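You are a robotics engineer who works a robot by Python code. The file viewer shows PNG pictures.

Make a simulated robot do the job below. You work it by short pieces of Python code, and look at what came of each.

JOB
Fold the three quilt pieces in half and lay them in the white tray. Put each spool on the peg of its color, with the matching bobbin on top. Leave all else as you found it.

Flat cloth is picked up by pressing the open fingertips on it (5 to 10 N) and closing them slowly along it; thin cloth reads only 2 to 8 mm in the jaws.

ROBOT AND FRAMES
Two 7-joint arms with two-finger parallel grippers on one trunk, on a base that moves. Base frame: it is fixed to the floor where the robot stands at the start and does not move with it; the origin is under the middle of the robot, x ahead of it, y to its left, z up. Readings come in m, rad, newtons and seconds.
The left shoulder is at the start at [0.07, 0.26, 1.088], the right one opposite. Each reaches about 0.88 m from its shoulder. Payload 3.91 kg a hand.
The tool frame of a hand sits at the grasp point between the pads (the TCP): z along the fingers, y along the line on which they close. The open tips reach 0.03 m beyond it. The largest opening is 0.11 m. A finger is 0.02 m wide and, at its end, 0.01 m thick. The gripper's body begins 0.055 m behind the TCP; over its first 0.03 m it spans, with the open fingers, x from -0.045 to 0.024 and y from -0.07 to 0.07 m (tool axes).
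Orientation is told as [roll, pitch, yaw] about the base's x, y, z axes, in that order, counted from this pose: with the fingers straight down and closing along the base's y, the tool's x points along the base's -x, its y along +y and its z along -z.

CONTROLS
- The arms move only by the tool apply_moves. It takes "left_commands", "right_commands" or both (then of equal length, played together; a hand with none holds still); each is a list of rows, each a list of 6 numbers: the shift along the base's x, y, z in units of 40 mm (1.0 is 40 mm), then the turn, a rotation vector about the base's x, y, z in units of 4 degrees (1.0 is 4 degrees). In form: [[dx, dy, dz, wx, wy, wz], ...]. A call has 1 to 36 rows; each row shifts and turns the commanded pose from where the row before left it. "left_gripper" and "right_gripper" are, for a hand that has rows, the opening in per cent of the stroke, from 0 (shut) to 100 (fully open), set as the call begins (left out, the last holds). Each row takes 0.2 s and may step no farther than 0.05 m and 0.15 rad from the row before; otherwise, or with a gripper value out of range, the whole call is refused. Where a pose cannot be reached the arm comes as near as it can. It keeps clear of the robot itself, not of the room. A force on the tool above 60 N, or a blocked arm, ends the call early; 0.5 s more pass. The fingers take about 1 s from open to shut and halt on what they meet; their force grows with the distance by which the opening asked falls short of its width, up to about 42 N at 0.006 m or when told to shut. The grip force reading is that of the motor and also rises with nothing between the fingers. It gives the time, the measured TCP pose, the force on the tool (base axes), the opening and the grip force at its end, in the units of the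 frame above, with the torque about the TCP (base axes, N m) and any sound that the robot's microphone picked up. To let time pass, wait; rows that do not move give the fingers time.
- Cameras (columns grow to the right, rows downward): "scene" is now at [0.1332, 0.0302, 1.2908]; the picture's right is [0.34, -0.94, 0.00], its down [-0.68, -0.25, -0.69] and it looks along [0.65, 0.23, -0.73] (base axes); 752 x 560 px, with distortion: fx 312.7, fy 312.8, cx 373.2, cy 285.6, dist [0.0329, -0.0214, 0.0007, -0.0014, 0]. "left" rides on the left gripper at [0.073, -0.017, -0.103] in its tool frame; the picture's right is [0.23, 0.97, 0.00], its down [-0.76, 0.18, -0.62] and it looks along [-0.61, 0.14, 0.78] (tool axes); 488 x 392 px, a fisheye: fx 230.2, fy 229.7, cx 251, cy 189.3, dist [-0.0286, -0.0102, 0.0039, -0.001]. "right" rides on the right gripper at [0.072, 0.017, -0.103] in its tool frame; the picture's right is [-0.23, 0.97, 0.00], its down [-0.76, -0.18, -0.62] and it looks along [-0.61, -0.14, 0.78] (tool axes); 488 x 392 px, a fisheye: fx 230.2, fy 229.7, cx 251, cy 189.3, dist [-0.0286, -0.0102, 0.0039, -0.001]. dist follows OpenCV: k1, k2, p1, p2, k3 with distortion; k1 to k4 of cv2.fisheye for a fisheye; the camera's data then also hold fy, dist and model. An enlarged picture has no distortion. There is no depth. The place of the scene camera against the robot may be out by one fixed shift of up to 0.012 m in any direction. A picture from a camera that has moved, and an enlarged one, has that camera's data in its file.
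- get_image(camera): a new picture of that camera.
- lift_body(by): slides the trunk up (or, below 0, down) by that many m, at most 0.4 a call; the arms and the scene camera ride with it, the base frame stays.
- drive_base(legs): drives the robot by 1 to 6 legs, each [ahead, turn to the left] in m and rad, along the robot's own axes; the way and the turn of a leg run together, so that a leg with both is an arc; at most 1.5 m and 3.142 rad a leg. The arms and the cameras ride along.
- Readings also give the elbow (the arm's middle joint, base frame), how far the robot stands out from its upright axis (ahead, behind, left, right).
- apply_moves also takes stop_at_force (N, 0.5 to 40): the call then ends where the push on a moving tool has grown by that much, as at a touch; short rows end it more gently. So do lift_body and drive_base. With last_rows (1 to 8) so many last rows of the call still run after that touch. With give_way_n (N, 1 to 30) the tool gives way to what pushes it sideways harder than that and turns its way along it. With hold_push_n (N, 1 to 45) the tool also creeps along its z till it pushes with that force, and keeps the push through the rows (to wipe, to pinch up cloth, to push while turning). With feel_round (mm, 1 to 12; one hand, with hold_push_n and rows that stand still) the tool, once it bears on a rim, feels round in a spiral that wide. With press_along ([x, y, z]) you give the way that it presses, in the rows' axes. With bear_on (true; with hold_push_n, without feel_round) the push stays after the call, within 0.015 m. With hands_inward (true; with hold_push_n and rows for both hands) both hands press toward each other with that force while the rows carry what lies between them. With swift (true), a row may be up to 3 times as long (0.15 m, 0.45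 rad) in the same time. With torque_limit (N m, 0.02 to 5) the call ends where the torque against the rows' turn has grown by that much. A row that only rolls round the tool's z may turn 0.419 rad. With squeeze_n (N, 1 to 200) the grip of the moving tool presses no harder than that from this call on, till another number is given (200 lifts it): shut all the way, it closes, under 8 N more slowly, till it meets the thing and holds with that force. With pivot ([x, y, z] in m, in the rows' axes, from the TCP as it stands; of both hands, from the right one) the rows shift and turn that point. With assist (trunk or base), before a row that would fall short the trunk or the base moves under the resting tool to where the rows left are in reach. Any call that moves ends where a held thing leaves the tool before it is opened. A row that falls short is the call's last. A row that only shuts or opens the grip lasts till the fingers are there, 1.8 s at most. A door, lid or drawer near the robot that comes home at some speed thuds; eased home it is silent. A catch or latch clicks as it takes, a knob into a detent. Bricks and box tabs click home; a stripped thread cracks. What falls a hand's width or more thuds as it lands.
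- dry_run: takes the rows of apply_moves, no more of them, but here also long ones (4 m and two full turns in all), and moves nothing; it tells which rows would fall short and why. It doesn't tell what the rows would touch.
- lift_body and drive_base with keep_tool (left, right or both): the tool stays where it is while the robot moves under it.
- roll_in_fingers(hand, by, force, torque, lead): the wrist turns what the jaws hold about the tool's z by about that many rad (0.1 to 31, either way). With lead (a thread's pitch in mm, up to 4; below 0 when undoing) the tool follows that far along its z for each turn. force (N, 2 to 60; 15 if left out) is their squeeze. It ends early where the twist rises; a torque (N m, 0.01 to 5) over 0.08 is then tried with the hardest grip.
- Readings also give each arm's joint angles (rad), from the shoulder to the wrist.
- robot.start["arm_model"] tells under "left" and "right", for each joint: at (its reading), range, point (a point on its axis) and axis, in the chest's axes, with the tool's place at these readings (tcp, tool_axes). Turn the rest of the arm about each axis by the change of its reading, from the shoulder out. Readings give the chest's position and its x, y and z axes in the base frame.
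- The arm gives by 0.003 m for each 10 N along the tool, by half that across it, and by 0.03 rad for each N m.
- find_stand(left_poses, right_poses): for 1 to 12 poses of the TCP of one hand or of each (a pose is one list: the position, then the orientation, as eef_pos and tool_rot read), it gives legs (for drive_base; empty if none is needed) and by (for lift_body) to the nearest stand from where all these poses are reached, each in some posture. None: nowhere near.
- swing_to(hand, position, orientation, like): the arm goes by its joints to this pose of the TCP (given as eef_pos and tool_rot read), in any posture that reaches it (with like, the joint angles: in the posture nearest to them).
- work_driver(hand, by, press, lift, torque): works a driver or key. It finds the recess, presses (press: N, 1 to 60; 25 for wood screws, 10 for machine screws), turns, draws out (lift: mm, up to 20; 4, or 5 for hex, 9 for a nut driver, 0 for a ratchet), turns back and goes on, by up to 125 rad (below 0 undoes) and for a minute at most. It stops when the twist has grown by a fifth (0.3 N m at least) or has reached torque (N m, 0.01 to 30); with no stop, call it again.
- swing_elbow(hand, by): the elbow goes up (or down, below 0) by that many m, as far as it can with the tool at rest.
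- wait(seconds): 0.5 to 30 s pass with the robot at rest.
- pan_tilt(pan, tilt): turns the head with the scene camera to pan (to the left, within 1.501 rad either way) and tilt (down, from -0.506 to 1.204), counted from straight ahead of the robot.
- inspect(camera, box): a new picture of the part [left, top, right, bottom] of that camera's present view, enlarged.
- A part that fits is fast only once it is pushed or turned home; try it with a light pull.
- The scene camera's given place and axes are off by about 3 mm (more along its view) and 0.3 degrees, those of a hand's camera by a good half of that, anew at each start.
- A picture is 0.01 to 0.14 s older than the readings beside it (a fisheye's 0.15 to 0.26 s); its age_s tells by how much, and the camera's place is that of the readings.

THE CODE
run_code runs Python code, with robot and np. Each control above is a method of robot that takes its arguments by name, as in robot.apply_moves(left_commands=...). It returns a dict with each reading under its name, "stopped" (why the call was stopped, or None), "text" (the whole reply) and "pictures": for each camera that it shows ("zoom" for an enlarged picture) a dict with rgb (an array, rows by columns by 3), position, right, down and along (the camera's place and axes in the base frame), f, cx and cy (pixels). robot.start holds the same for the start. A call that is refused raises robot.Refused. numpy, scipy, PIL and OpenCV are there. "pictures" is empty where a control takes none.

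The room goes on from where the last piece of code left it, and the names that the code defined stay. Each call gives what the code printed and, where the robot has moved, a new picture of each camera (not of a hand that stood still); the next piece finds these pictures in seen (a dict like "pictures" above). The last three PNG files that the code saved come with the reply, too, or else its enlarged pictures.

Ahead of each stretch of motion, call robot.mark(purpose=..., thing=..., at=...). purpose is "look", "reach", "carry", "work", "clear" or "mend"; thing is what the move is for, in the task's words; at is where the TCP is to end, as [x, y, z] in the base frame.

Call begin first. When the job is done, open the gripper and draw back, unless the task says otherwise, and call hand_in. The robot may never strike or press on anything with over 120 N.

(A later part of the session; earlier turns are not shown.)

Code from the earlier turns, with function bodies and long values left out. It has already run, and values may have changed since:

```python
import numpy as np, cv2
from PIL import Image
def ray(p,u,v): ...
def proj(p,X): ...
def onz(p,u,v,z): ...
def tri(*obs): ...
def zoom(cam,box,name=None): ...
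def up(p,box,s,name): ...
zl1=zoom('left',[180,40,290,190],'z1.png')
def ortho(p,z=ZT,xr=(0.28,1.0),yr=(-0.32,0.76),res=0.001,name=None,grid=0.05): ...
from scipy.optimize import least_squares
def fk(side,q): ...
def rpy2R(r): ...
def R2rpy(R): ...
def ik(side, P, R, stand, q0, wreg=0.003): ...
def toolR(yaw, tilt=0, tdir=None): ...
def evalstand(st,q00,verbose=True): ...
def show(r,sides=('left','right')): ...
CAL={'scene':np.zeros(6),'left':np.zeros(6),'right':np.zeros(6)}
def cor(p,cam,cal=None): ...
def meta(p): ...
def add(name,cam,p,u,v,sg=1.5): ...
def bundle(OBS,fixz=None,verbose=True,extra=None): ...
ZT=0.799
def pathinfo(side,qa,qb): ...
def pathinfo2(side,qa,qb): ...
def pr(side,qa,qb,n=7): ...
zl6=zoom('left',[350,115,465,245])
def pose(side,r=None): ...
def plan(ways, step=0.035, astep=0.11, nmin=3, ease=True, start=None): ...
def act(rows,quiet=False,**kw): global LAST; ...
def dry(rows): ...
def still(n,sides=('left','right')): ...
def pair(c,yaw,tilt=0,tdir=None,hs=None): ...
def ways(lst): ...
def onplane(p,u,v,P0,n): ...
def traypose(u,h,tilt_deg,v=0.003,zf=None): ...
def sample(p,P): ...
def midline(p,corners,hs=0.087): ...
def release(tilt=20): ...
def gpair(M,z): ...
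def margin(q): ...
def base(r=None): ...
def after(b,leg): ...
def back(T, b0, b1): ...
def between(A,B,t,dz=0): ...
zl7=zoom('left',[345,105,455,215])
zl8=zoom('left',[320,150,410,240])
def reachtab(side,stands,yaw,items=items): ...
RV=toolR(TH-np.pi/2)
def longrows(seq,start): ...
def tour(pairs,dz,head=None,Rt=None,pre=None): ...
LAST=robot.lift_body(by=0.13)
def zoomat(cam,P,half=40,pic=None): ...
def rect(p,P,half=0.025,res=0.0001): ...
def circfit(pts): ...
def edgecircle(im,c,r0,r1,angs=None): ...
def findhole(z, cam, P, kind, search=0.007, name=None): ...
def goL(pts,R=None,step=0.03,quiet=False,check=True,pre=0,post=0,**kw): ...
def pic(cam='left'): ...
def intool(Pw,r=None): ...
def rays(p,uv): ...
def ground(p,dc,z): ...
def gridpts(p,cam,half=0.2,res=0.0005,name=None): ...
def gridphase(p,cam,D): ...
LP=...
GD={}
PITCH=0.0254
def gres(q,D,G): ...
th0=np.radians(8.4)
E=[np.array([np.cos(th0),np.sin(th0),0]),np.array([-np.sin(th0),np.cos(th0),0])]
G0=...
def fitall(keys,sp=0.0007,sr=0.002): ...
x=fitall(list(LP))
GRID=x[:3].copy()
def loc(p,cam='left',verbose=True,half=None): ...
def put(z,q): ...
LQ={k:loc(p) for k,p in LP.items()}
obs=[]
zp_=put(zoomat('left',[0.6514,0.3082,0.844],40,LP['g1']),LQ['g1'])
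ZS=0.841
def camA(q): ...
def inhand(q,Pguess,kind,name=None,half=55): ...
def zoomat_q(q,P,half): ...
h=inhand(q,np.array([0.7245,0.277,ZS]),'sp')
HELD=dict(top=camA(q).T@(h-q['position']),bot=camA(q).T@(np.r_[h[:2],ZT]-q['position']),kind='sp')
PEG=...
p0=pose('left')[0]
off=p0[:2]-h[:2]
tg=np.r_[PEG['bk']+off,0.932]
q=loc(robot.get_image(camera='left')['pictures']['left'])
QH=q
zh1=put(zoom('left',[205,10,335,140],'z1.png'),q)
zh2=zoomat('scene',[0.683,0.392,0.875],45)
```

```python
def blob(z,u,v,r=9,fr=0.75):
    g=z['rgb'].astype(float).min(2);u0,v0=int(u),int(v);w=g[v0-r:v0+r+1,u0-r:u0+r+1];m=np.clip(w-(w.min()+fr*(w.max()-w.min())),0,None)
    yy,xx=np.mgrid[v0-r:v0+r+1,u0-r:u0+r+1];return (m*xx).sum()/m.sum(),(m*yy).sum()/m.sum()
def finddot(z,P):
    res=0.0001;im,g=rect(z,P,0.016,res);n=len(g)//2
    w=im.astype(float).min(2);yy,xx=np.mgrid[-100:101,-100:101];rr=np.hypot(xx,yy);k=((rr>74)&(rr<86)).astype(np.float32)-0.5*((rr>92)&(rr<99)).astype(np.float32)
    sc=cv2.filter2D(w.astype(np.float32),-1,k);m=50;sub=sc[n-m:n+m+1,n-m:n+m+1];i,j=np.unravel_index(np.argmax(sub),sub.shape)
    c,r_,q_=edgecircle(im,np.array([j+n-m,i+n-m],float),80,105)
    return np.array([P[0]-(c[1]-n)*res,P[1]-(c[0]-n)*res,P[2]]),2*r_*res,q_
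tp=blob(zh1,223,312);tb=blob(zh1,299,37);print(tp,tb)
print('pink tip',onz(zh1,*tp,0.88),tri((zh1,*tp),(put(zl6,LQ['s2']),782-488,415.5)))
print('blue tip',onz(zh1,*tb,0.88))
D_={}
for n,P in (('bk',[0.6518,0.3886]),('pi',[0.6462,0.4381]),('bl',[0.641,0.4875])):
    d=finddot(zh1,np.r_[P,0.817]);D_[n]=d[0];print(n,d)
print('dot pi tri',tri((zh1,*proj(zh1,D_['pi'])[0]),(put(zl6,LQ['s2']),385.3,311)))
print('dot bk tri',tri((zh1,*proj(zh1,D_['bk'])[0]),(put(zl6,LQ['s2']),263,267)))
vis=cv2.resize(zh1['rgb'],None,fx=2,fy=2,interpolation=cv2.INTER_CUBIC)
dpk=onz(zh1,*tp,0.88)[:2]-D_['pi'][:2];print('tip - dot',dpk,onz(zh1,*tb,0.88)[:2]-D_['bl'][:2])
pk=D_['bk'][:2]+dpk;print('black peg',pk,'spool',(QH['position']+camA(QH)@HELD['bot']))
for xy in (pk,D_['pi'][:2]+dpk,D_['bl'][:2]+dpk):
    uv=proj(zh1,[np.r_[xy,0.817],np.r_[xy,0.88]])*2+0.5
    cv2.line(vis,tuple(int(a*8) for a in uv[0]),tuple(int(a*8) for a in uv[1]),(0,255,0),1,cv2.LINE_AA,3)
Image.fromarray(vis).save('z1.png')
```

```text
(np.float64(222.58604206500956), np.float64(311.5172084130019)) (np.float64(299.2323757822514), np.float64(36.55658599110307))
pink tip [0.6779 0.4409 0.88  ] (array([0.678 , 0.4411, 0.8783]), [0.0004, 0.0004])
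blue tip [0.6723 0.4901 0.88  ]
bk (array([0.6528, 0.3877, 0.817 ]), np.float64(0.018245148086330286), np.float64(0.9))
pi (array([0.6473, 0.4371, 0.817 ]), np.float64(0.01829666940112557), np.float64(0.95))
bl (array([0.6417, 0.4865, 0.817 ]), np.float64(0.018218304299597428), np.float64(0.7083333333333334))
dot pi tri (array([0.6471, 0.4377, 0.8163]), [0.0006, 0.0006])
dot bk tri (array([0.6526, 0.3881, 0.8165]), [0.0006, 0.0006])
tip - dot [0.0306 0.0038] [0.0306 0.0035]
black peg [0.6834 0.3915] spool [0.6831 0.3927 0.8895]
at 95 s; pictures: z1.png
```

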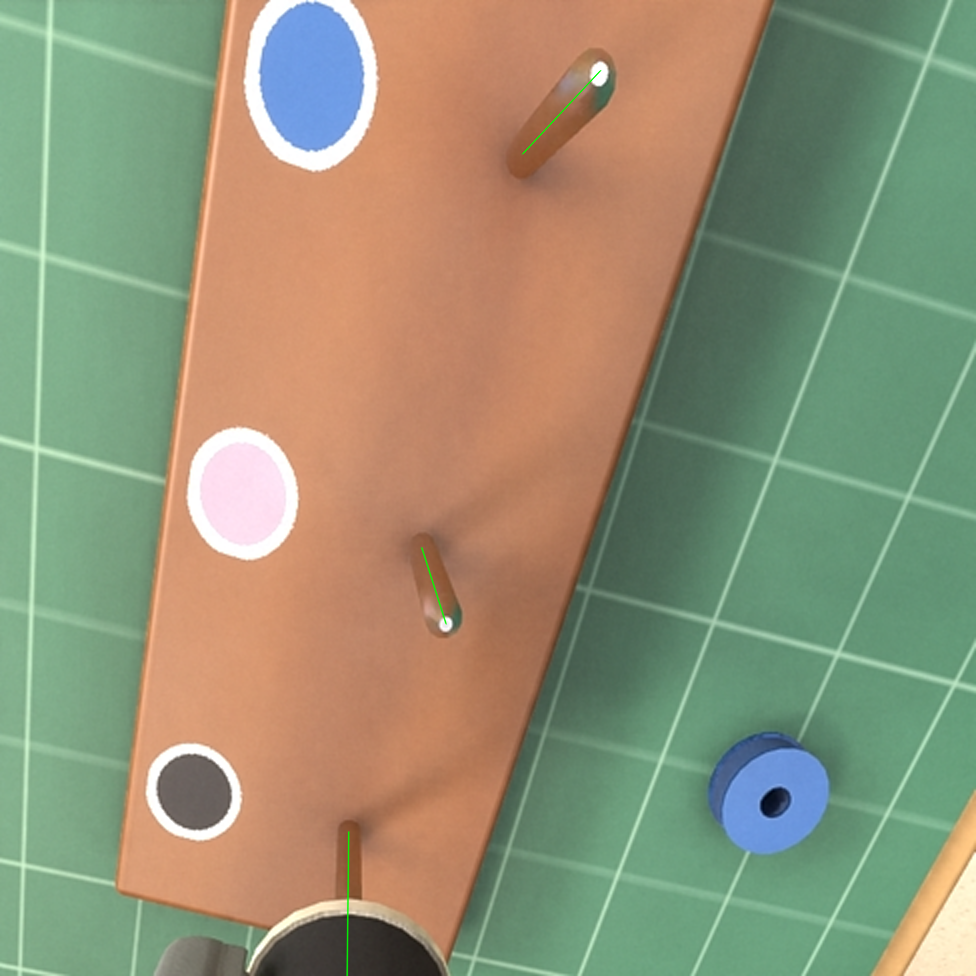

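```python
ZB=0.8157;ZP=0.8785
a_=onz(zh1,*tp,ZP)[:2];b_=onz(zh1,*tb,ZP)[:2];print(a_,b_,np.linalg.norm(a_-b_))
ry=np.radians(6.35);RD=np.array([-np.sin(ry),np.cos(ry)])
for i,k in enumerate(['bk','pi','bl','gr','ye','re']): PEG[k]=(a_+b_)/2+(i-1.5)*0.05*RD
print(PEG)
def thread(q,key,zseat,extra=0.001,force=4):
    b=q['position']+camA(q)@HELD['bot'];d=PEG[key]-b[:2];gap=b[2]-ZP
    print('  bottom',b,'correction',d,'gap %.4f'%gap)
    assert np.linalg.norm(d)<0.006 and gap>0.003
    first=max(gap-0.004,0.0)
    rows=[[d[0]*0.7/0.04,d[1]*0.7/0.04,-first*0.4/0.04,0,0,0],[d[0]*0.3/0.04,d[1]*0.3/0.04,-first*0.6/0.04,0,0,0]]
    rest=b[2]-first-zseat+extra;n=int(np.ceil(rest/0.005))
    rows+=[[0,0,-rest/n/0.04,0,0,0]]*n
    z0=pose('left')[0][2]
    r=act({'left_commands':rows},stop_at_force=force)
    zb=b[2]+pose('left')[0][2]-z0;print('  bottom now at %.4f (seat %.4f)'%(zb,zseat));return zb
zb=thread(QH,'bk',ZB,extra=0.0015)
Image.fromarray(zoomat('scene',[0.683,0.392,0.85],45)['rgb']).save('z2.png')
```

```text
[0.6781 0.4407] [0.6725 0.4903] 0.04992360707740728
{'bk': array([0.6836, 0.391 ]), 'pi': array([0.678 , 0.4407]), 'bl': array([0.6725, 0.4904]), 'gr': array([0.667 , 0.5401]), 'ye': array([0.6615, 0.5898]), 're': array([0.6559, 0.6394])}
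  bottom [0.6831 0.3927 0.8895] correction [ 0.0004 -0.0017] gap 0.0110
t 98.6 stopped stopped in row 16 (left hand): the force on the tool changed by as much as was asked; the commanded pose now lies on the row's line, as far along as the tool got
left [0.6821 0.3911 0.8571] [-0.002  0.    -1.436] F [-0.2 -0.5  0.7] w 0.0293 gf 12.5 q [ 1.66  0.5  -2.15  1.39 -1.05  0.17  0.9 ] elb [0.493, 0.485, 1.232]
  bottom now at 0.8147 (seat 0.8157)
at 99 s; pictures: scene, left, z2.png
```

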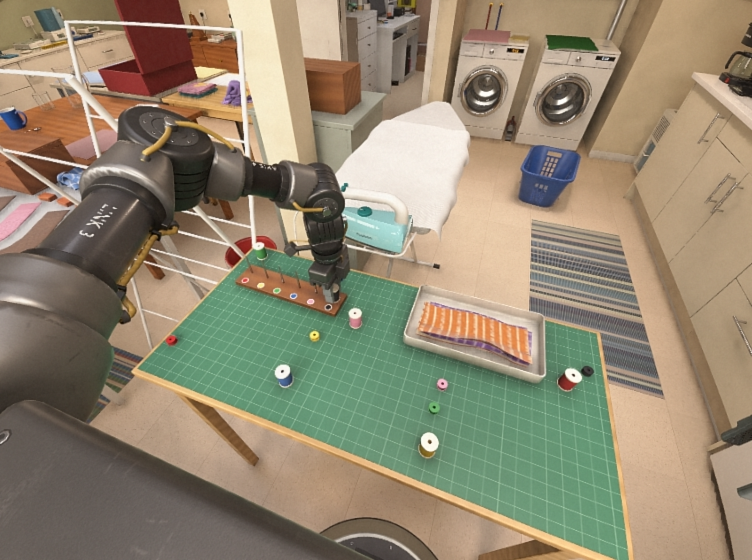

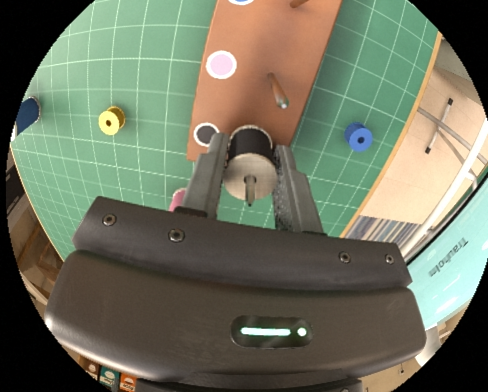

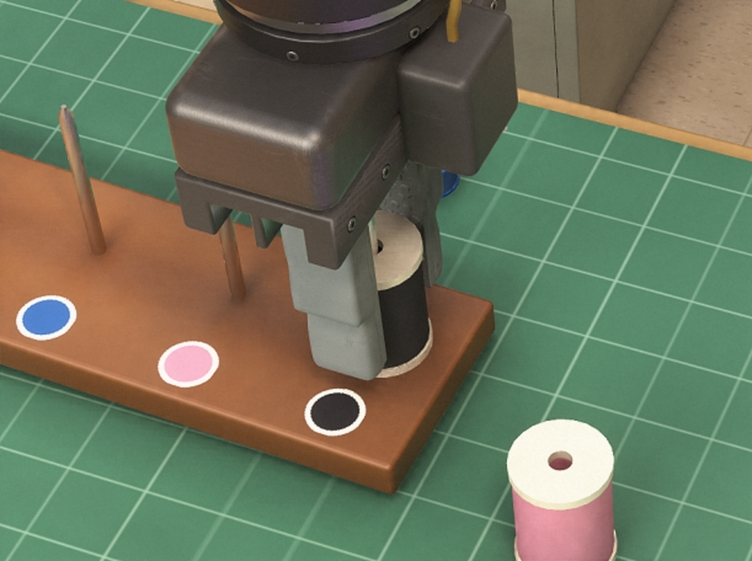

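```python
ZB=0.815
QN=loc(robot.get_image(camera='left')['pictures']['left'])
def obsh(z,P,kind,search=0.007):
    h,hr,uv=findhole(z,'id',np.array(P),kind,search=search);return (z,*uv)
zz=put(zoomat_q(QN,[0.571,0.373,0.811],30),QN);Image.fromarray(zz['rgb']).save('z1.png')
o1=obsh(zz,[0.571,0.373,0.811],'bo');o2=obsh(put(zl6,LQ['s2']),[0.571,0.373,0.811],'bo');print('ye_bo',tri(o1,o2))
zz=put(zoomat_q(QN,[0.76,0.4255,0.811],30),QN);Image.fromarray(zz['rgb']).save('z2.png')
o1=obsh(zz,[0.76,0.4255,0.811],'bo');o2=obsh(zh1,[0.76,0.4255,0.811],'bo');o3=obsh(put(zl6,LQ['s2']),[0.76,0.4255,0.811],'bo');print('bl_bo',tri(o1,o2,o3))
print('bl_sp');obsh(put(zl1,LQ['s0']),[0.452,0.361,ZS],'sp')
print('ye_sp');obsh(LQ['s3'],[0.4695,0.05,ZS],'sp')
print('gr_bo');obsh(LQ['s3'],[0.543,0.065,0.811],'bo')
print('pi_bo');obsh(LQ['s3'],[0.5985,0.067,0.811],'bo')
print('re_bo');obsh(LQ['s5'],[0.405,0.653,0.811],'bo')
print('gr_sp');obsh(put(zl7,LQ['s5']),[0.735,0.675,ZS],'sp',0.012)
```

```text
loc [-0.0004 -0.0004  0.     -0.0007  0.0001  0.0006] n [400, 393] med 0.00016
  hole [0.5718 0.3722 0.811 ] d 0.0060 q 1.00  rim [0.5718 0.3722 0.811 ] d 0.0206 q 1.00
  hole [0.5714 0.3726 0.811 ] d 0.0059 q 0.96  rim [0.5713 0.3726 0.811 ] d 0.0207 q 0.95
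ye_bo (array([0.5716, 0.3723, 0.8109]), [0.0003, 0.0003])
  hole [0.7612 0.4252 0.811 ] d 0.0060 q 1.00  rim [0.7612 0.4252 0.811 ] d 0.0206 q 1.00
  hole [0.7615 0.4252 0.811 ] d 0.0059 q 1.00  rim [0.7614 0.4252 0.811 ] d 0.0206 q 0.98
  hole [0.762  0.4262 0.811 ] d 0.0060 q 0.63  rim [0.762  0.4262 0.811 ] d 0.0208 q 0.52
bl_bo (array([0.7605, 0.4257, 0.8124]), [0.0002, 0.0004, 0.0004])
bl_sp
  hole [0.4541 0.362  0.841 ] d 0.0069 q 0.97  rim [0.454  0.3621 0.841 ] d 0.0303 q 0.65
ye_sp
  hole [0.4707 0.0503 0.841 ] d 0.0062 q 0.57  rim [0.4705 0.0502 0.841 ] d 0.0302 q 0.57
gr_bo
  hole [0.5444 0.0652 0.811 ] d 0.0056 q 0.42  rim [0.5442 0.0652 0.811 ] d 0.0208 q 0.41
pi_bo
  hole [0.5988 0.0675 0.811 ] d 0.0050 q 0.40  rim [0.5989 0.0675 0.811 ] d 0.0207 q 0.40
re_bo
  hole [0.4068 0.6534 0.811 ] d 0.0053 q 0.56  rim [0.4065 0.6538 0.811 ] d 0.0205 q 0.40
gr_sp
  hole [0.7329 0.6769 0.841 ] d 0.0068 q 0.84  rim [0.7328 0.6769 0.841 ] d 0.0303 q 0.56
at 99 s; pictures: z1.png, z2.png
```

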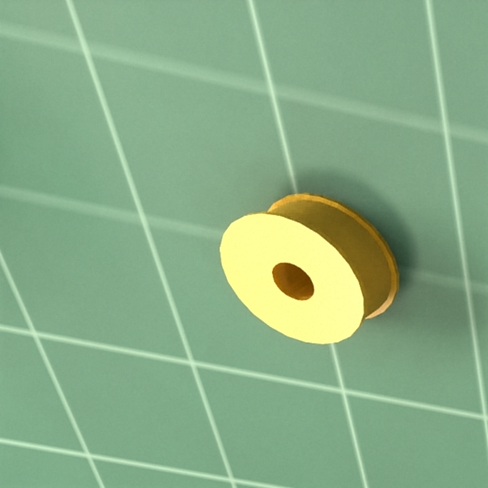

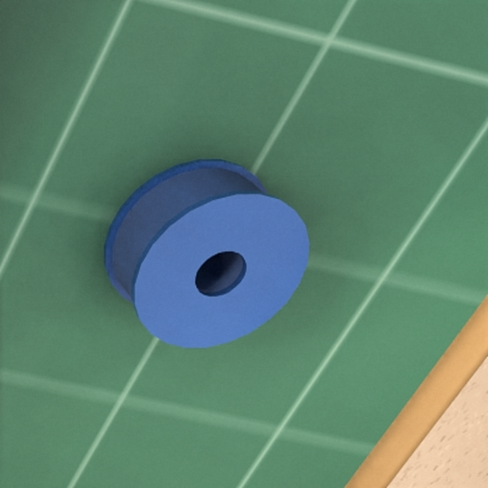

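```python
OBJ=dict(pi_sp=[0.6518,0.3078],bl_sp=[0.4535,0.3618],ye_sp=[0.4705,0.0502],gr_sp=[0.7329,0.6769],ye_bo=[0.5716,0.3723],bl_bo=[0.7612,0.4252],gr_bo=[0.5443,0.0652],pi_bo=[0.5989,0.0675],re_bo=[0.4066,0.6536],re_sp=[0.731,-0.160],bk_bo=[0.781,-0.198])
NAME=dict(bk='black',pi='pink',bl='blue',gr='green',ye='yellow',re='red');KN=dict(sp='spool',bo='bobbin')
TOP=dict(sp=0.841,bo=0.811);GZ=dict(sp=0.841,bo=0.8312);OPEN=dict(sp=50,bo=42)
TOFF=np.array([-0.0014,0.0003])
def nm(k): return NAME[k[:2]]+' '+KN[k[3:]]
CUR=['bk_sp']
def letgo(op,zup=0.915):
    p0,R=pose('left')
    robot.mark(purpose='clear',thing=nm(CUR[0]),at=[p0[0],p0[1],zup])
    act(still(2,('left',)),left_gripper=op,quiet=True)
def reach(k,zup=0.925,via=None):
    kind=k[3:];p0,R=pose('left');g=np.r_[np.array(OBJ[k])+TOFF,GZ[kind]]
    d=g[:2]-p0[:2];L=np.linalg.norm(d);e=d/L;c=min(0.03,0.3*L)
    pts=[np.r_[p0[:2],max(p0[2]+0.02,0.905)],np.r_[p0[:2]+e*c,zup]]+(via or [])+[np.r_[g[:2]-e*c,zup-0.005 if k in('bl_bo',) else min(zup,0.915)],np.r_[g[:2],g[2]+0.05],g]
    seq=[(p,RV) for p in pts]
    rows=plan({'left':seq},step=0.034)
    rows['left_commands']=[[0]*6]*2+rows['left_commands']
    t=robot.dry_run(**rows)['text']
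    if 'every row' not in t: raise RuntimeError(t)
    robot.mark(purpose='clear',thing=nm(CUR[0]),at=list(pts[0]))
    act({'left_commands':rows['left_commands'][:2]},left_gripper=OPEN[kind] if CUR[0][3:]=='bo' or kind=='sp' else 46,quiet=True)
    robot.mark(purpose='reach',thing=nm(k),at=list(g))
    act({'left_commands':rows['left_commands'][2:]})
    CUR[0]=k
def look():
    return loc(robot.get_image(camera='left')['pictures']['left'])
def grip(k,squeeze=15):
    global HELD
    kind=k[3:]
    q=look();h=inhand(q,np.r_[OBJ[k],TOP[kind]],kind);it=intool(h);print('  before grip, in tool',it)
    if abs(it[0])>0.0045 or abs(it[1])>0.006: raise RuntimeError('off centre')
    act(still(2,('left',)),left_gripper=0,squeeze_n=squeeze)
    w=LAST['left_gripper_width'];assert abs(w-dict(sp=0.0293,bo=0.02)[kind])<0.003,w
    q=look();h=inhand(q,h,kind,name='z1.png');print('  held, in tool',intool(h))
    HELD=dict(top=camA(q).T@(h-q['position']),bot=camA(q).T@(np.r_[h[:2],ZT]-q['position']),kind=kind,off=pose('left')[0]-np.r_[h[:2],ZT])
def carry(k,via=None):
    key=k[:2];p0,R=pose('left');tg=np.r_[PEG[key],ZP+0.010]+HELD['off']
    d=tg[:2]-p0[:2];L=np.linalg.norm(d);e=d/L;zt__=tg[2]+0.006
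    dist=min(np.linalg.norm(np.array(v)-p0[:2]) for v in PEG.values())
    pts=[p0+[0,0,0.035],np.r_[p0[:2]+e*min(0.3*dist,0.06),zt__-0.008]]+(via or [])+[np.r_[tg[:2]-e*min(0.025,0.25*L),zt__],tg]
    robot.mark(purpose='carry',thing=nm(k),at=[tg[0],tg[1],HELD['off'][2]+(ZB if k[3:]=='sp' else ZB+0.042)])
    goL([(p,R) for p in pts],step=0.03)
def check(k):
    global QH
    q=look();QH=q;top=q['position']+camA(q)@HELD['top'];h=inhand(q,top,k[3:]);print('  slip',h-top)
    b=q['position']+camA(q)@HELD['bot'];print('  bottom',b,'to peg',PEG[k[:2]]-b[:2])
    z=put(zoom('left',[205,20,335,150]),q);vis=cv2.resize(z['rgb'],None,fx=1.5,fy=1.5,interpolation=cv2.INTER_CUBIC)
    for xy in PEG.values():
        uv=proj(z,[np.r_[xy,ZB],np.r_[xy,ZP]])*1.5+0.25
        if np.abs(uv).max()<3000: cv2.line(vis,tuple(int(a*8) for a in uv[0]),tuple(int(a*8) for a in uv[1]),(0,255,0),1,cv2.LINE_AA,3)
    zs_=zoomat('scene',np.r_[PEG[k[:2]],0.875],45)['rgb'];zs_=cv2.resize(zs_,(int(zs_.shape[1]*732/zs_.shape[0]),732))
    Image.fromarray(np.hstack([vis,zs_])).save('z2.png')
    return np.linalg.norm(h-top)
reach('pi_sp');grip('pi_sp');carry('pi_sp');check('pi_sp')
```

```text
t 101.6 stopped None
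left [0.6502 0.3084 0.8412] [ 0.     0.003 -1.428] F [ 0.2 -0.4  0.1] w 0.0554 gf 0.1 q [ 1.62  0.42 -2.09  1.58 -1.08  0.04  1.15] elb [0.509, 0.459, 1.219]
  loc [-0.0001 -0.0004  0.0001  0.0002 -0.0023 -0.0011] n [430, 408] med 0.00016
  hole [0.652  0.3075 0.841 ] d 0.0071 q 0.98  rim [0.652  0.3075 0.841 ] d 0.0301 q 0.62
  before grip, in tool [-0.0012  0.0016  0.0002]
t 104.1 stopped None
left [0.6504 0.3083 0.8407] [-0.002  0.003 -1.428] F [-0.2 -0.3  0.7] w 0.0293 gf 12.5 q [ 1.62  0.42 -2.09  1.57 -1.08  0.04  1.15] elb [0.509, 0.459, 1.218]
  loc [-0.0002 -0.0003  0.0002 -0.0006 -0.0009  0.0009] n [441, 428] med 0.00017
  hole [0.6519 0.307  0.841 ] d 0.0070 q 1.00  rim [0.6519 0.307  0.841 ] d 0.0301 q 0.54
  held, in tool [-0.0015  0.0013 -0.0003]
t 106.5 stopped None
left [0.6761 0.4426 0.9308] [-0.002  0.003 -1.428] F [ 0.1 -0.4 -0.1] w 0.0293 gf 12.6 q [ 1.81  0.6  -2.16  1.42 -1.15  0.26  0.82] elb [0.465, 0.516, 1.28]
  loc [ 0.0005 -0.0003  0.0001 -0.0002 -0.0012  0.    ] n [620, 621] med 0.00019
  hole [0.6783 0.4417 0.931 ] d 0.0071 q 1.00  rim [0.6783 0.4417 0.931 ] d 0.0300 q 0.43
  slip [-0.  0.  0.]
  bottom [0.6783 0.4416 0.889 ] to peg [-0.0002 -0.001 ]
at 106 s; pictures: scene, left, z1.png, z2.png
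```

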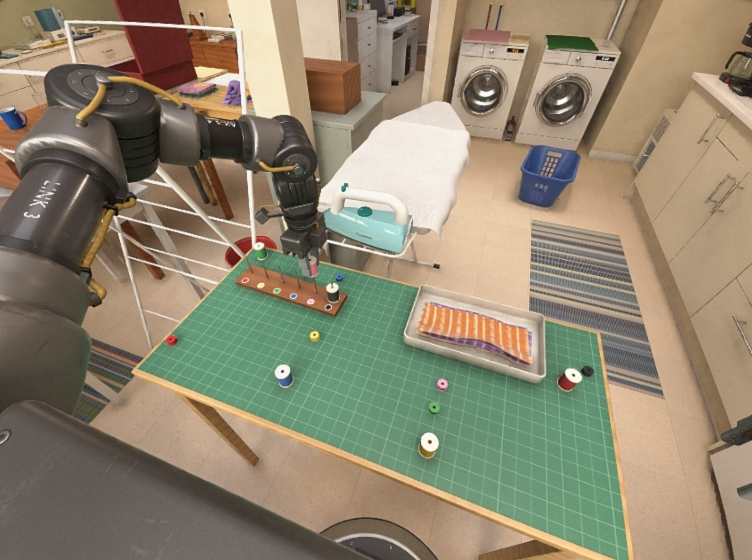

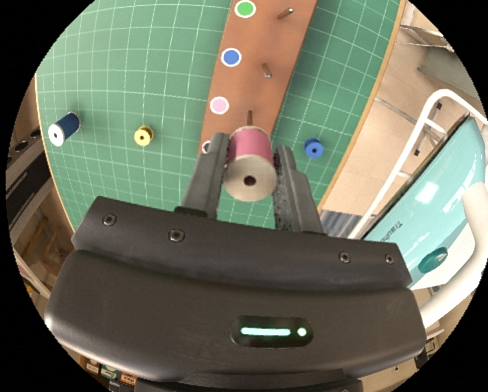

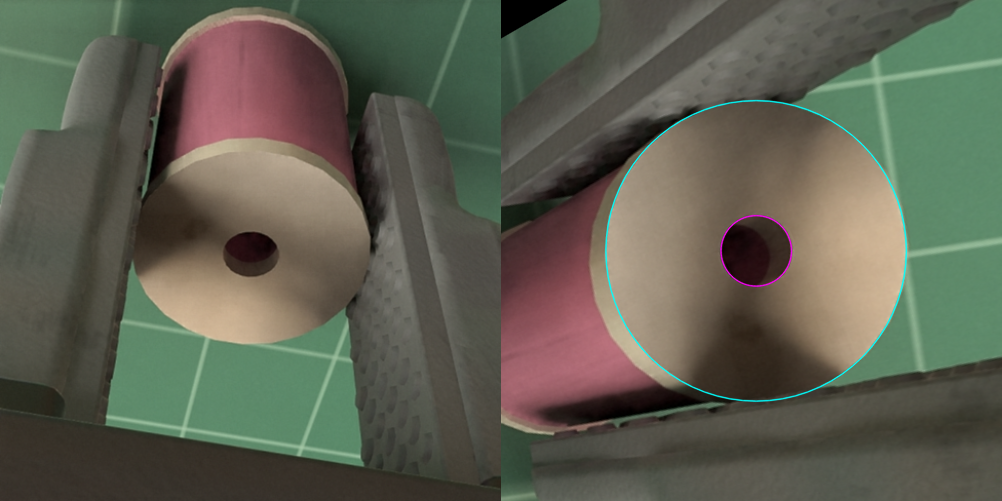

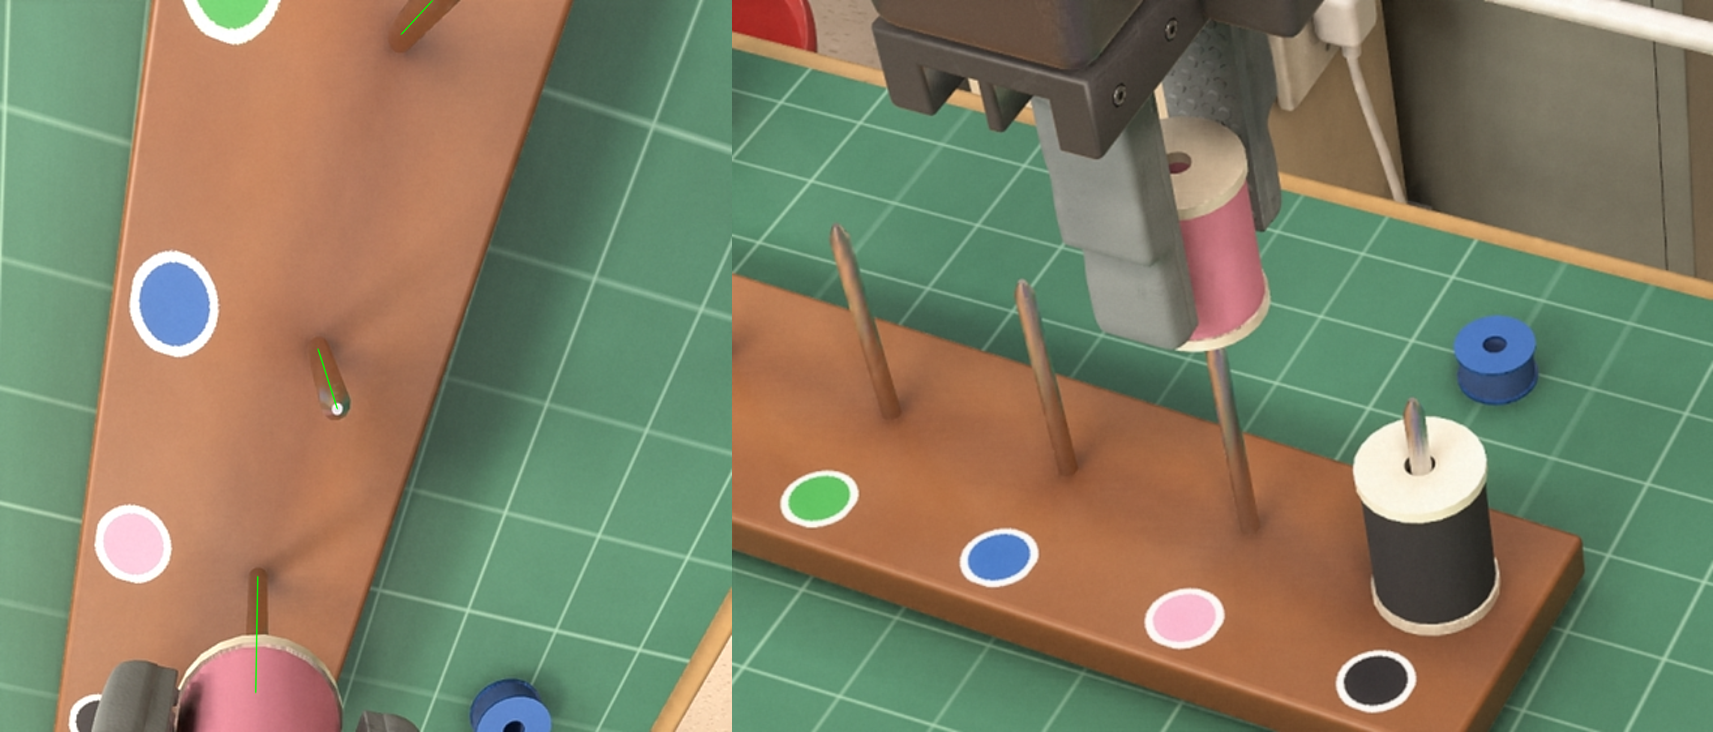

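```python
zb=thread(QH,'pi',ZB,extra=0.0005)
assert zb<ZB+0.002
reach('pi_bo');grip('pi_bo',squeeze=14);carry('pi_bo');check('pi_bo')
```

```text
bottom [0.6783 0.4416 0.889 ] correction [-0.0002 -0.001 ] gap 0.0105
t 110.1 stopped None
left [0.6759 0.4411 0.8567] [ 0.     0.003 -1.428] F [-0.3  0.4  3.4] w 0.0293 gf 12.5 q [ 1.66  0.57 -2.16  1.34 -1.05  0.19  0.79] elb [0.476, 0.509, 1.23]
  bottom now at 0.8149 (seat 0.8150)
t 114.9 stopped None
left [0.5976 0.0679 0.8301] [ 0.002  0.    -1.433] F [ 0.2 -0.4  0.4] w 0.0505 gf 0.1 q [ 1.54 -0.08 -2.    1.56 -1.14 -0.02  1.63] elb [0.554, 0.276, 1.195]
  loc [-0.0003  0.0009 -0.0023  0.0001 -0.0018 -0.0008] n [437, 416] med 0.00016
  hole [0.599  0.0678 0.811 ] d 0.0060 q 1.00  rim [0.599  0.0678 0.811 ] d 0.0206 q 0.97
  before grip, in tool [-0.0003  0.0014  0.0191]
t 117.7 stopped None
left [0.5979 0.0679 0.83  ] [ 0.     0.002 -1.435] F [ 0.3 -0.5  0.6] w 0.0197 gf 11.5 q [ 1.54 -0.08 -2.    1.56 -1.14 -0.02  1.63] elb [0.554, 0.276, 1.195]
  loc [-0.0002 -0.0003 -0.0001  0.0004 -0.0021 -0.0002] n [418, 415] med 0.00015
  hole [0.5991 0.0675 0.811 ] d 0.0060 q 1.00  rim [0.5991 0.0675 0.811 ] d 0.0206 q 0.56
  held, in tool [-0.0006  0.0011  0.019 ]
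t 121.6 stopped None
left [0.6769 0.442  0.9196] [-0.002  0.    -1.435] F [-0.2 -0.5  0.1] w 0.0197 gf 11.7 q [ 1.78  0.6  -2.15  1.41 -1.14  0.24  0.8 ] elb [0.467, 0.515, 1.271]
  loc [-0.0007  0.0005  0.0001 -0.0007 -0.0002  0.0007] n [546, 538] med 0.00019
  hole [0.6781 0.4407 0.9011] d 0.0060 q 1.00  rim [0.6781 0.4407 0.9011] d 0.0205 q 0.61
  slip [-0.0001  0.      0.    ]
  bottom [0.6781 0.4406 0.8891] to peg [-0.0001  0.    ]
at 122 s; pictures: scene, left, z1.png, z2.png
```

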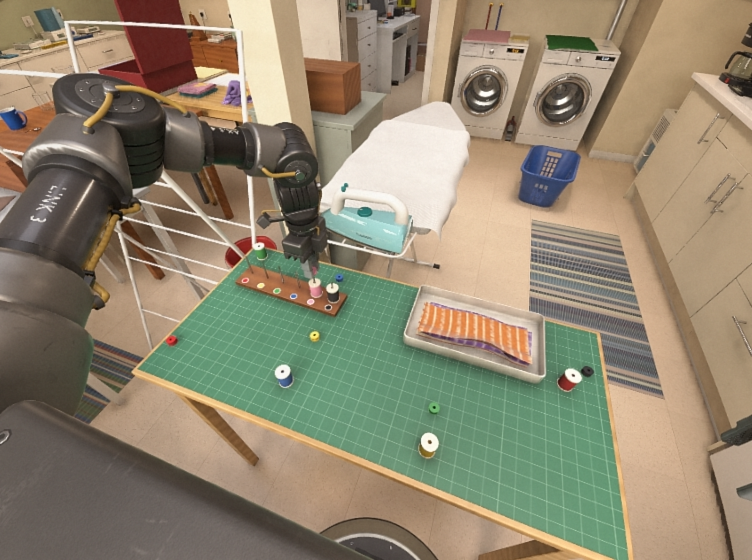

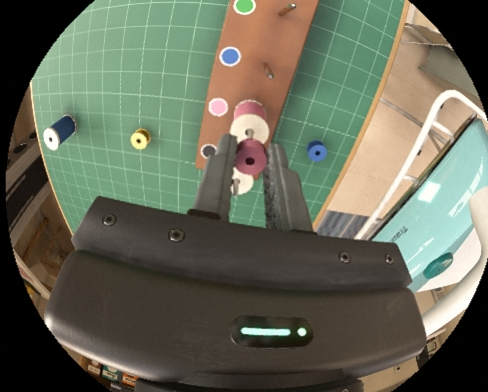

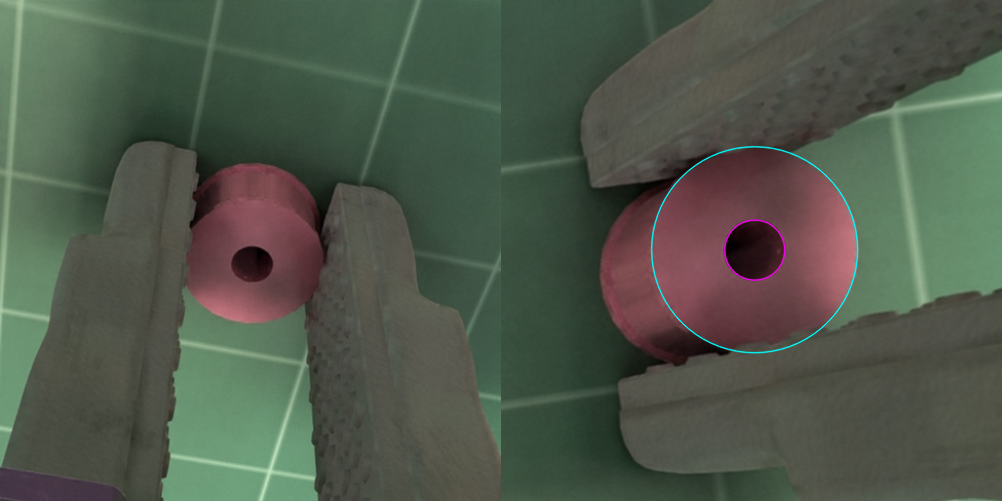

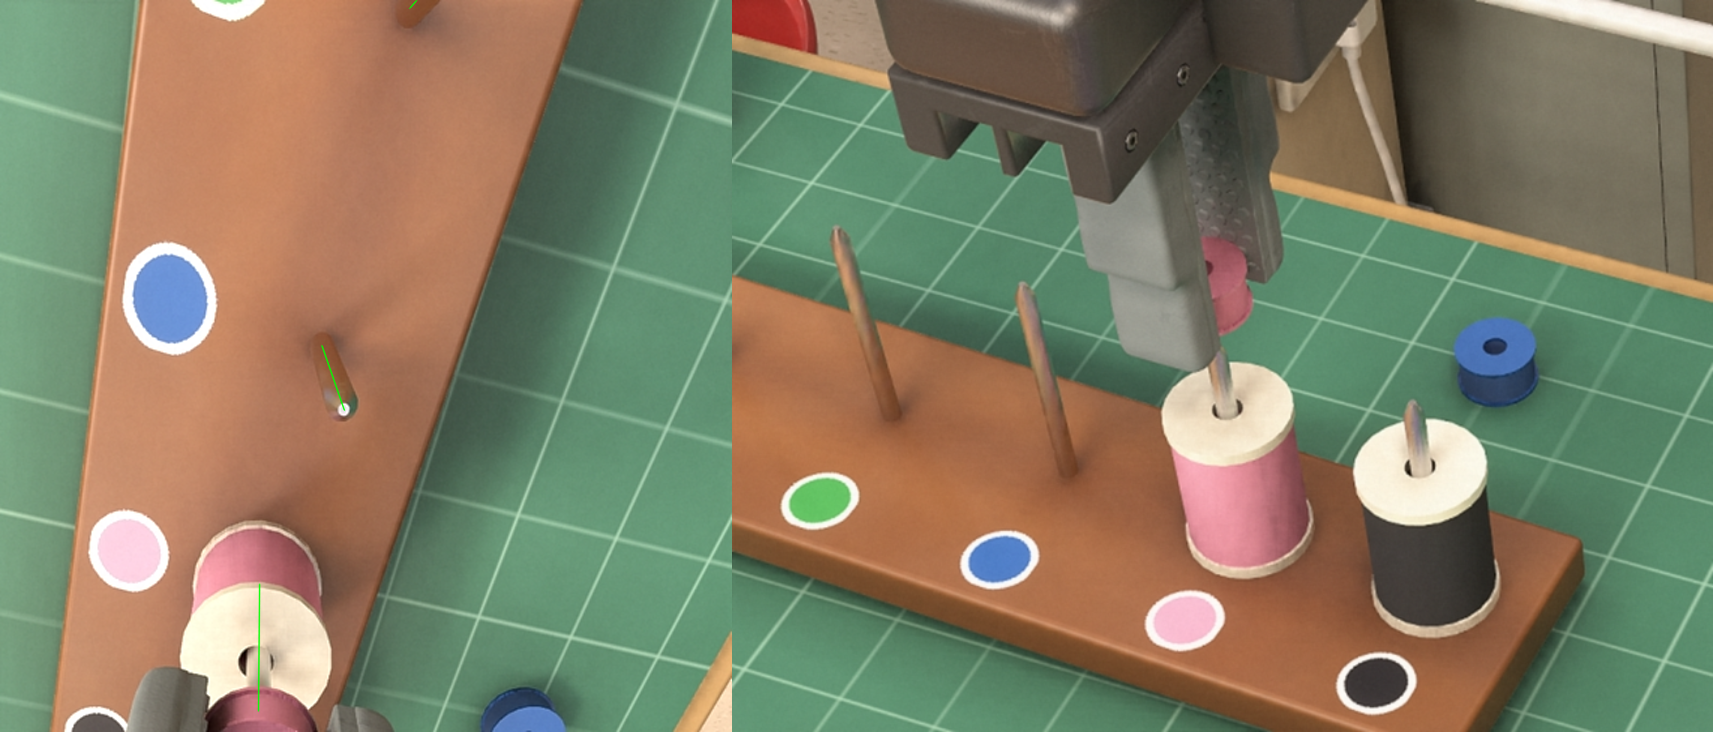

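```python
def reach(k,zup=0.93,via=None,Rg=None,g=None):
    kind=k[3:];p0,R=pose('left');Rg=RV if Rg is None else Rg
    if g is None: g=np.r_[np.array(OBJ[k])+TOFF,GZ[kind]]
    d=g[:2]-p0[:2];L=np.linalg.norm(d);e=d/L;c=min(0.03,0.3*L)
    near=min(np.linalg.norm(np.array(v)-g[:2]) for v in PEG.values())<0.1
    pts=[np.r_[p0[:2],0.914],np.r_[p0[:2]+e*c,zup]]+(via or [])+[np.r_[g[:2]-e*c,zup-0.003 if near else 0.912],np.r_[g[:2],0.905 if near else g[2]+0.05],g]
    seq=[(pts[0],R),(pts[1],R)]+[(p,Rg) for p in pts[2:]]
    rows=plan({'left':seq},step=0.034)
    t=robot.dry_run(**rows)['text']
    if 'every row' not in t: raise RuntimeError(t)
    robot.mark(purpose='clear',thing=nm(CUR[0]),at=list(pts[0]))
    act(still(2,('left',)),left_gripper=50 if kind=='sp' else 45,quiet=True)
    robot.mark(purpose='reach',thing=nm(k),at=list(g))
    act(rows)
    CUR[0]=k
ZS2=ZB+0.042
zb=thread(QH,'pi',ZS2,extra=0.0)
assert zb<ZS2+0.002
reach('bl_sp');grip('bl_sp');carry('bl_sp');check('bl_sp')
```

```text
bottom [0.6781 0.4406 0.8891] correction [-0.0001  0.    ] gap 0.0106
t 123.5 stopped None
left [0.6767 0.441  0.8881] [-0.002  0.002 -1.435] F [ 0.2 -0.5  0.4] w 0.0197 gf 11.6 q [ 1.72  0.59 -2.15  1.38 -1.1   0.21  0.8 ] elb [0.471, 0.513, 1.251]
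  bottom now at 0.8576 (seat 0.8570)
t 127.3 stopped None
left [0.4524 0.3624 0.8407] [ 0.004  0.002 -1.433] F [ 0.2 -0.3  0.1] w 0.0548 gf 0.1 q [ 1.61  0.79 -2.16  2.29 -1.11 -0.35  1.4 ] elb [0.418, 0.569, 1.212]
  loc [ 0.0001  0.003  -0.0046 -0.001  -0.0025 -0.0012] n [357, 375] med 0.00016
  hole [0.4542 0.3611 0.841 ] d 0.0070 q 0.98  rim [0.4542 0.3611 0.841 ] d 0.0300 q 0.71
  before grip, in tool [-0.0015  0.0016 -0.0003]
t 129.6 stopped None
left [0.4523 0.3627 0.8407] [ 0.002  0.002 -1.433] F [-0.1 -0.1  0.7] w 0.0293 gf 12.5 q [ 1.6   0.8  -2.16  2.29 -1.11 -0.34  1.4 ] elb [0.418, 0.57, 1.211]
  loc [ 0.0001 -0.0006 -0.0001 -0.0015 -0.0008  0.0003] n [381, 393] med 0.00016
  hole [0.454  0.3612 0.841 ] d 0.0071 q 1.00  rim [0.454  0.3612 0.841 ] d 0.0301 q 0.46
  held, in tool [-0.0018  0.0015 -0.0003]
t 132.4 stopped None
left [0.6709 0.4924 0.9302] [ 0.     0.    -1.433] F [ 0.  -0.5 -0.1] w 0.0293 gf 12.2 q [ 1.81  0.66 -2.18  1.35 -1.16  0.28  0.68] elb [0.449, 0.535, 1.276]
  loc [-0.002   0.001   0.0002  0.0015 -0.0022  0.0007] n [636, 623] med 0.00020
  hole [0.671  0.4891 0.931 ] d 0.0070 q 1.00  rim [0.671  0.4891 0.931 ] d 0.0301 q 0.49
  slip [-0.  0.  0.]
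  bottom [0.6709 0.4891 0.889 ] to peg [0.0017 0.0013]
at 132 s; pictures: scene, left, z1.png, z2.png
```

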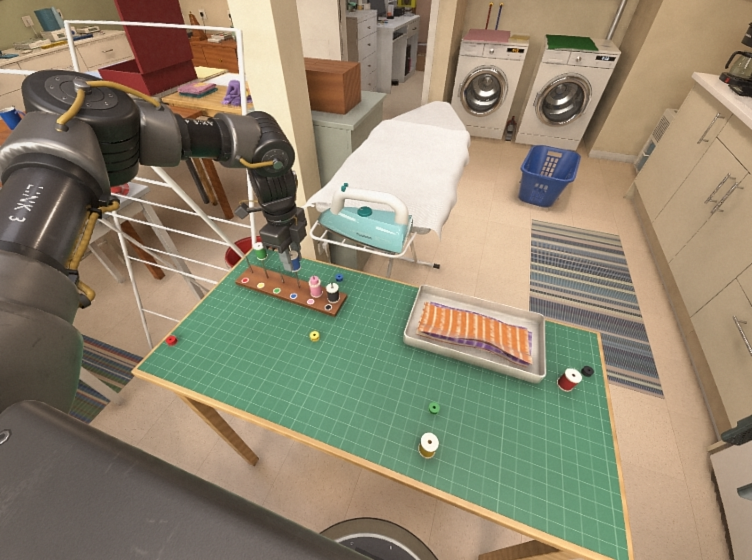

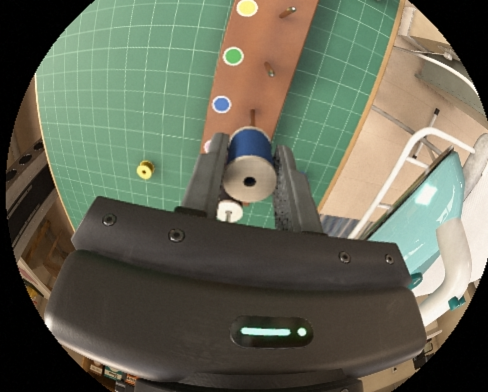

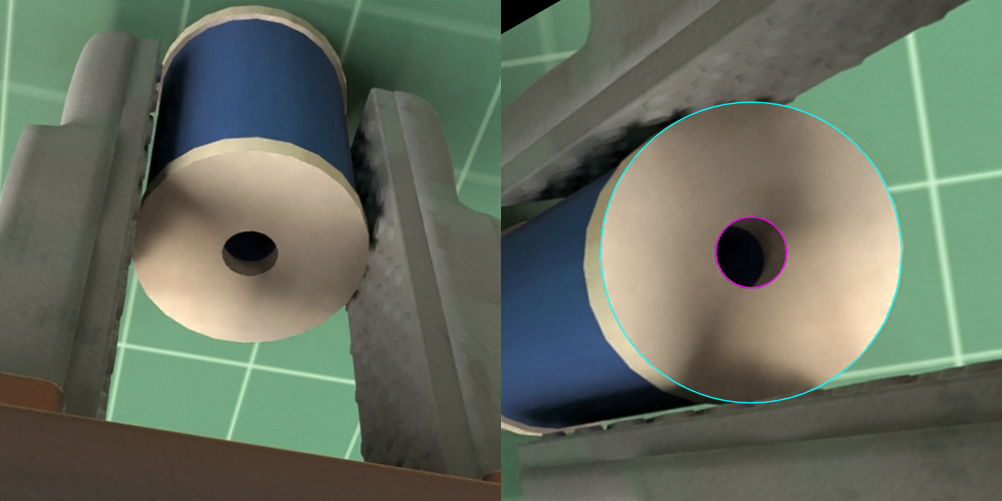

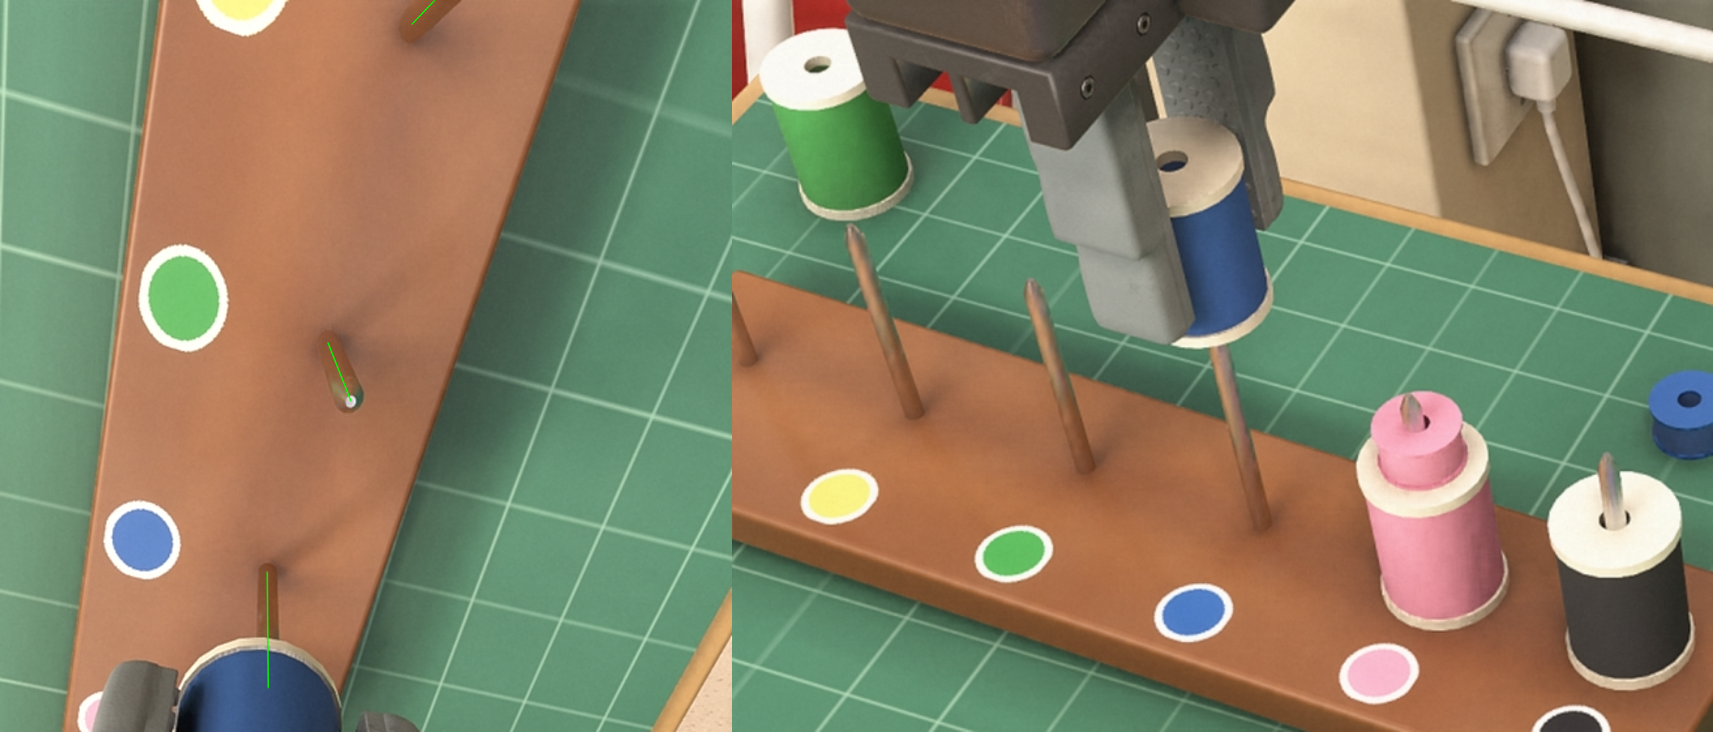

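```python
check('bl_sp')
p_=robot.get_image(camera='left');print(p_.get('time'),p_['pictures']['left']['age_s'],p_.get('left_eef_pos'))
```

```text
loc [-0.002   0.001   0.0002  0.0014 -0.0022  0.0007] n [636, 620] med 0.00020
  hole [0.671  0.4891 0.931 ] d 0.0070 q 1.00  rim [0.6709 0.4891 0.931 ] d 0.0301 q 0.49
  slip [-0.  0.  0.]
  bottom [0.6708 0.4891 0.889 ] to peg [0.0017 0.0012]
None 0.187 None
at 132 s; pictures: z2.png
```

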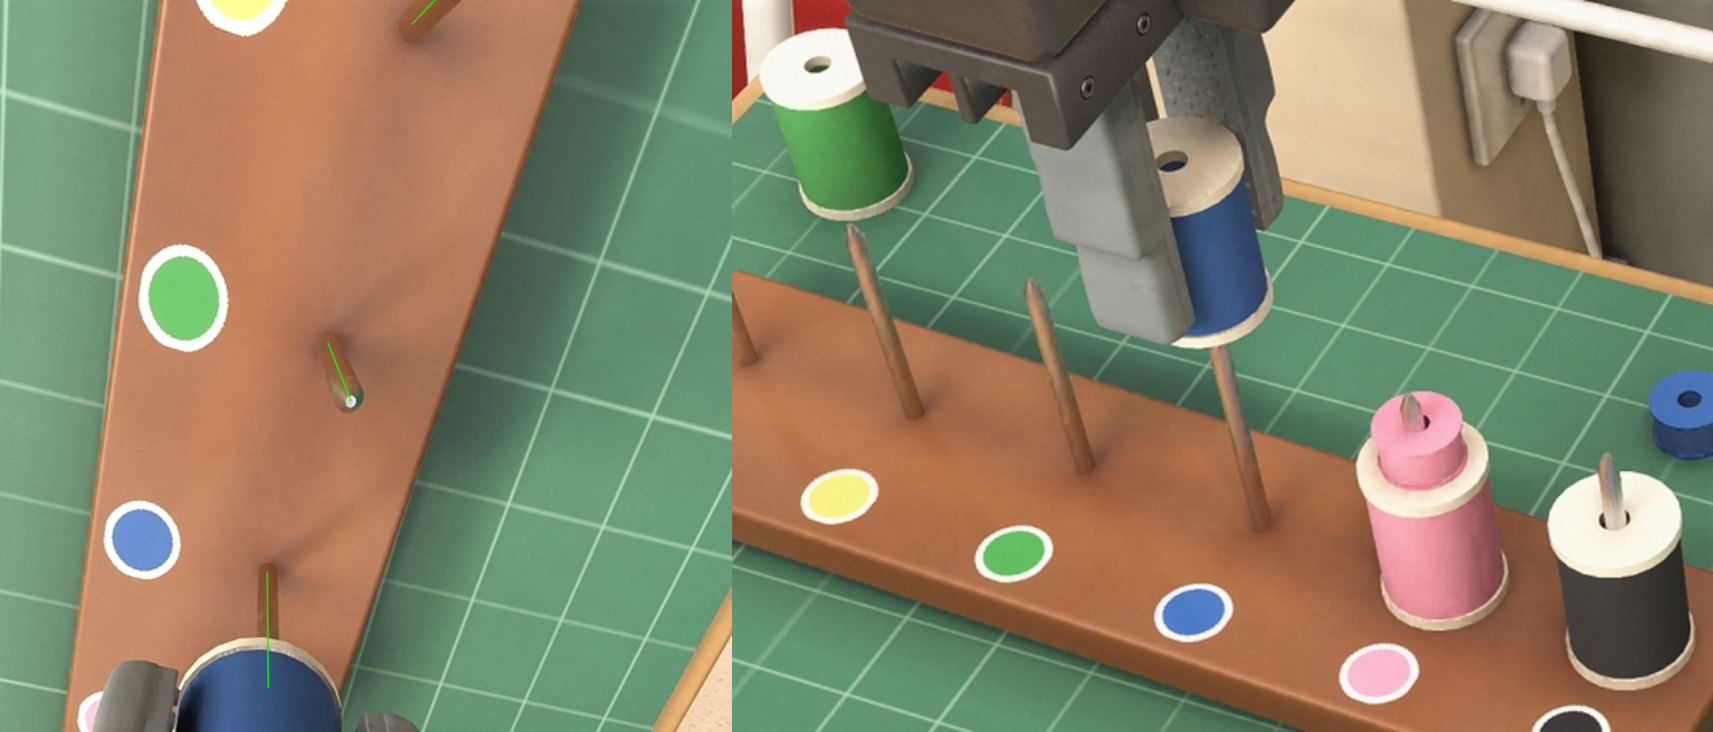

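```python
LAST=robot.wait(seconds=0.5);show(LAST,['left'])
check('bl_sp')
```

```text
t 132.9 stopped None
left [0.6709 0.4917 0.9303] [ 0.002  0.002 -1.433] F [ 0.  -0.5 -0.2] w 0.0293 gf 12.1 q [ 1.81  0.66 -2.18  1.36 -1.16  0.28  0.68] elb [0.448, 0.535, 1.276]
  loc [-0.0003  0.0003 -0.0001  0.002  -0.0005  0.0013] n [636, 631] med 0.00020
  hole [0.6727 0.4898 0.9309] d 0.0070 q 1.00  rim [0.6727 0.4899 0.9309] d 0.0301 q 0.49
  slip [-0.  0.  0.]
  bottom [0.6727 0.49   0.8889] to peg [-0.0002  0.0004]
at 133 s; pictures: scene, z2.png
```

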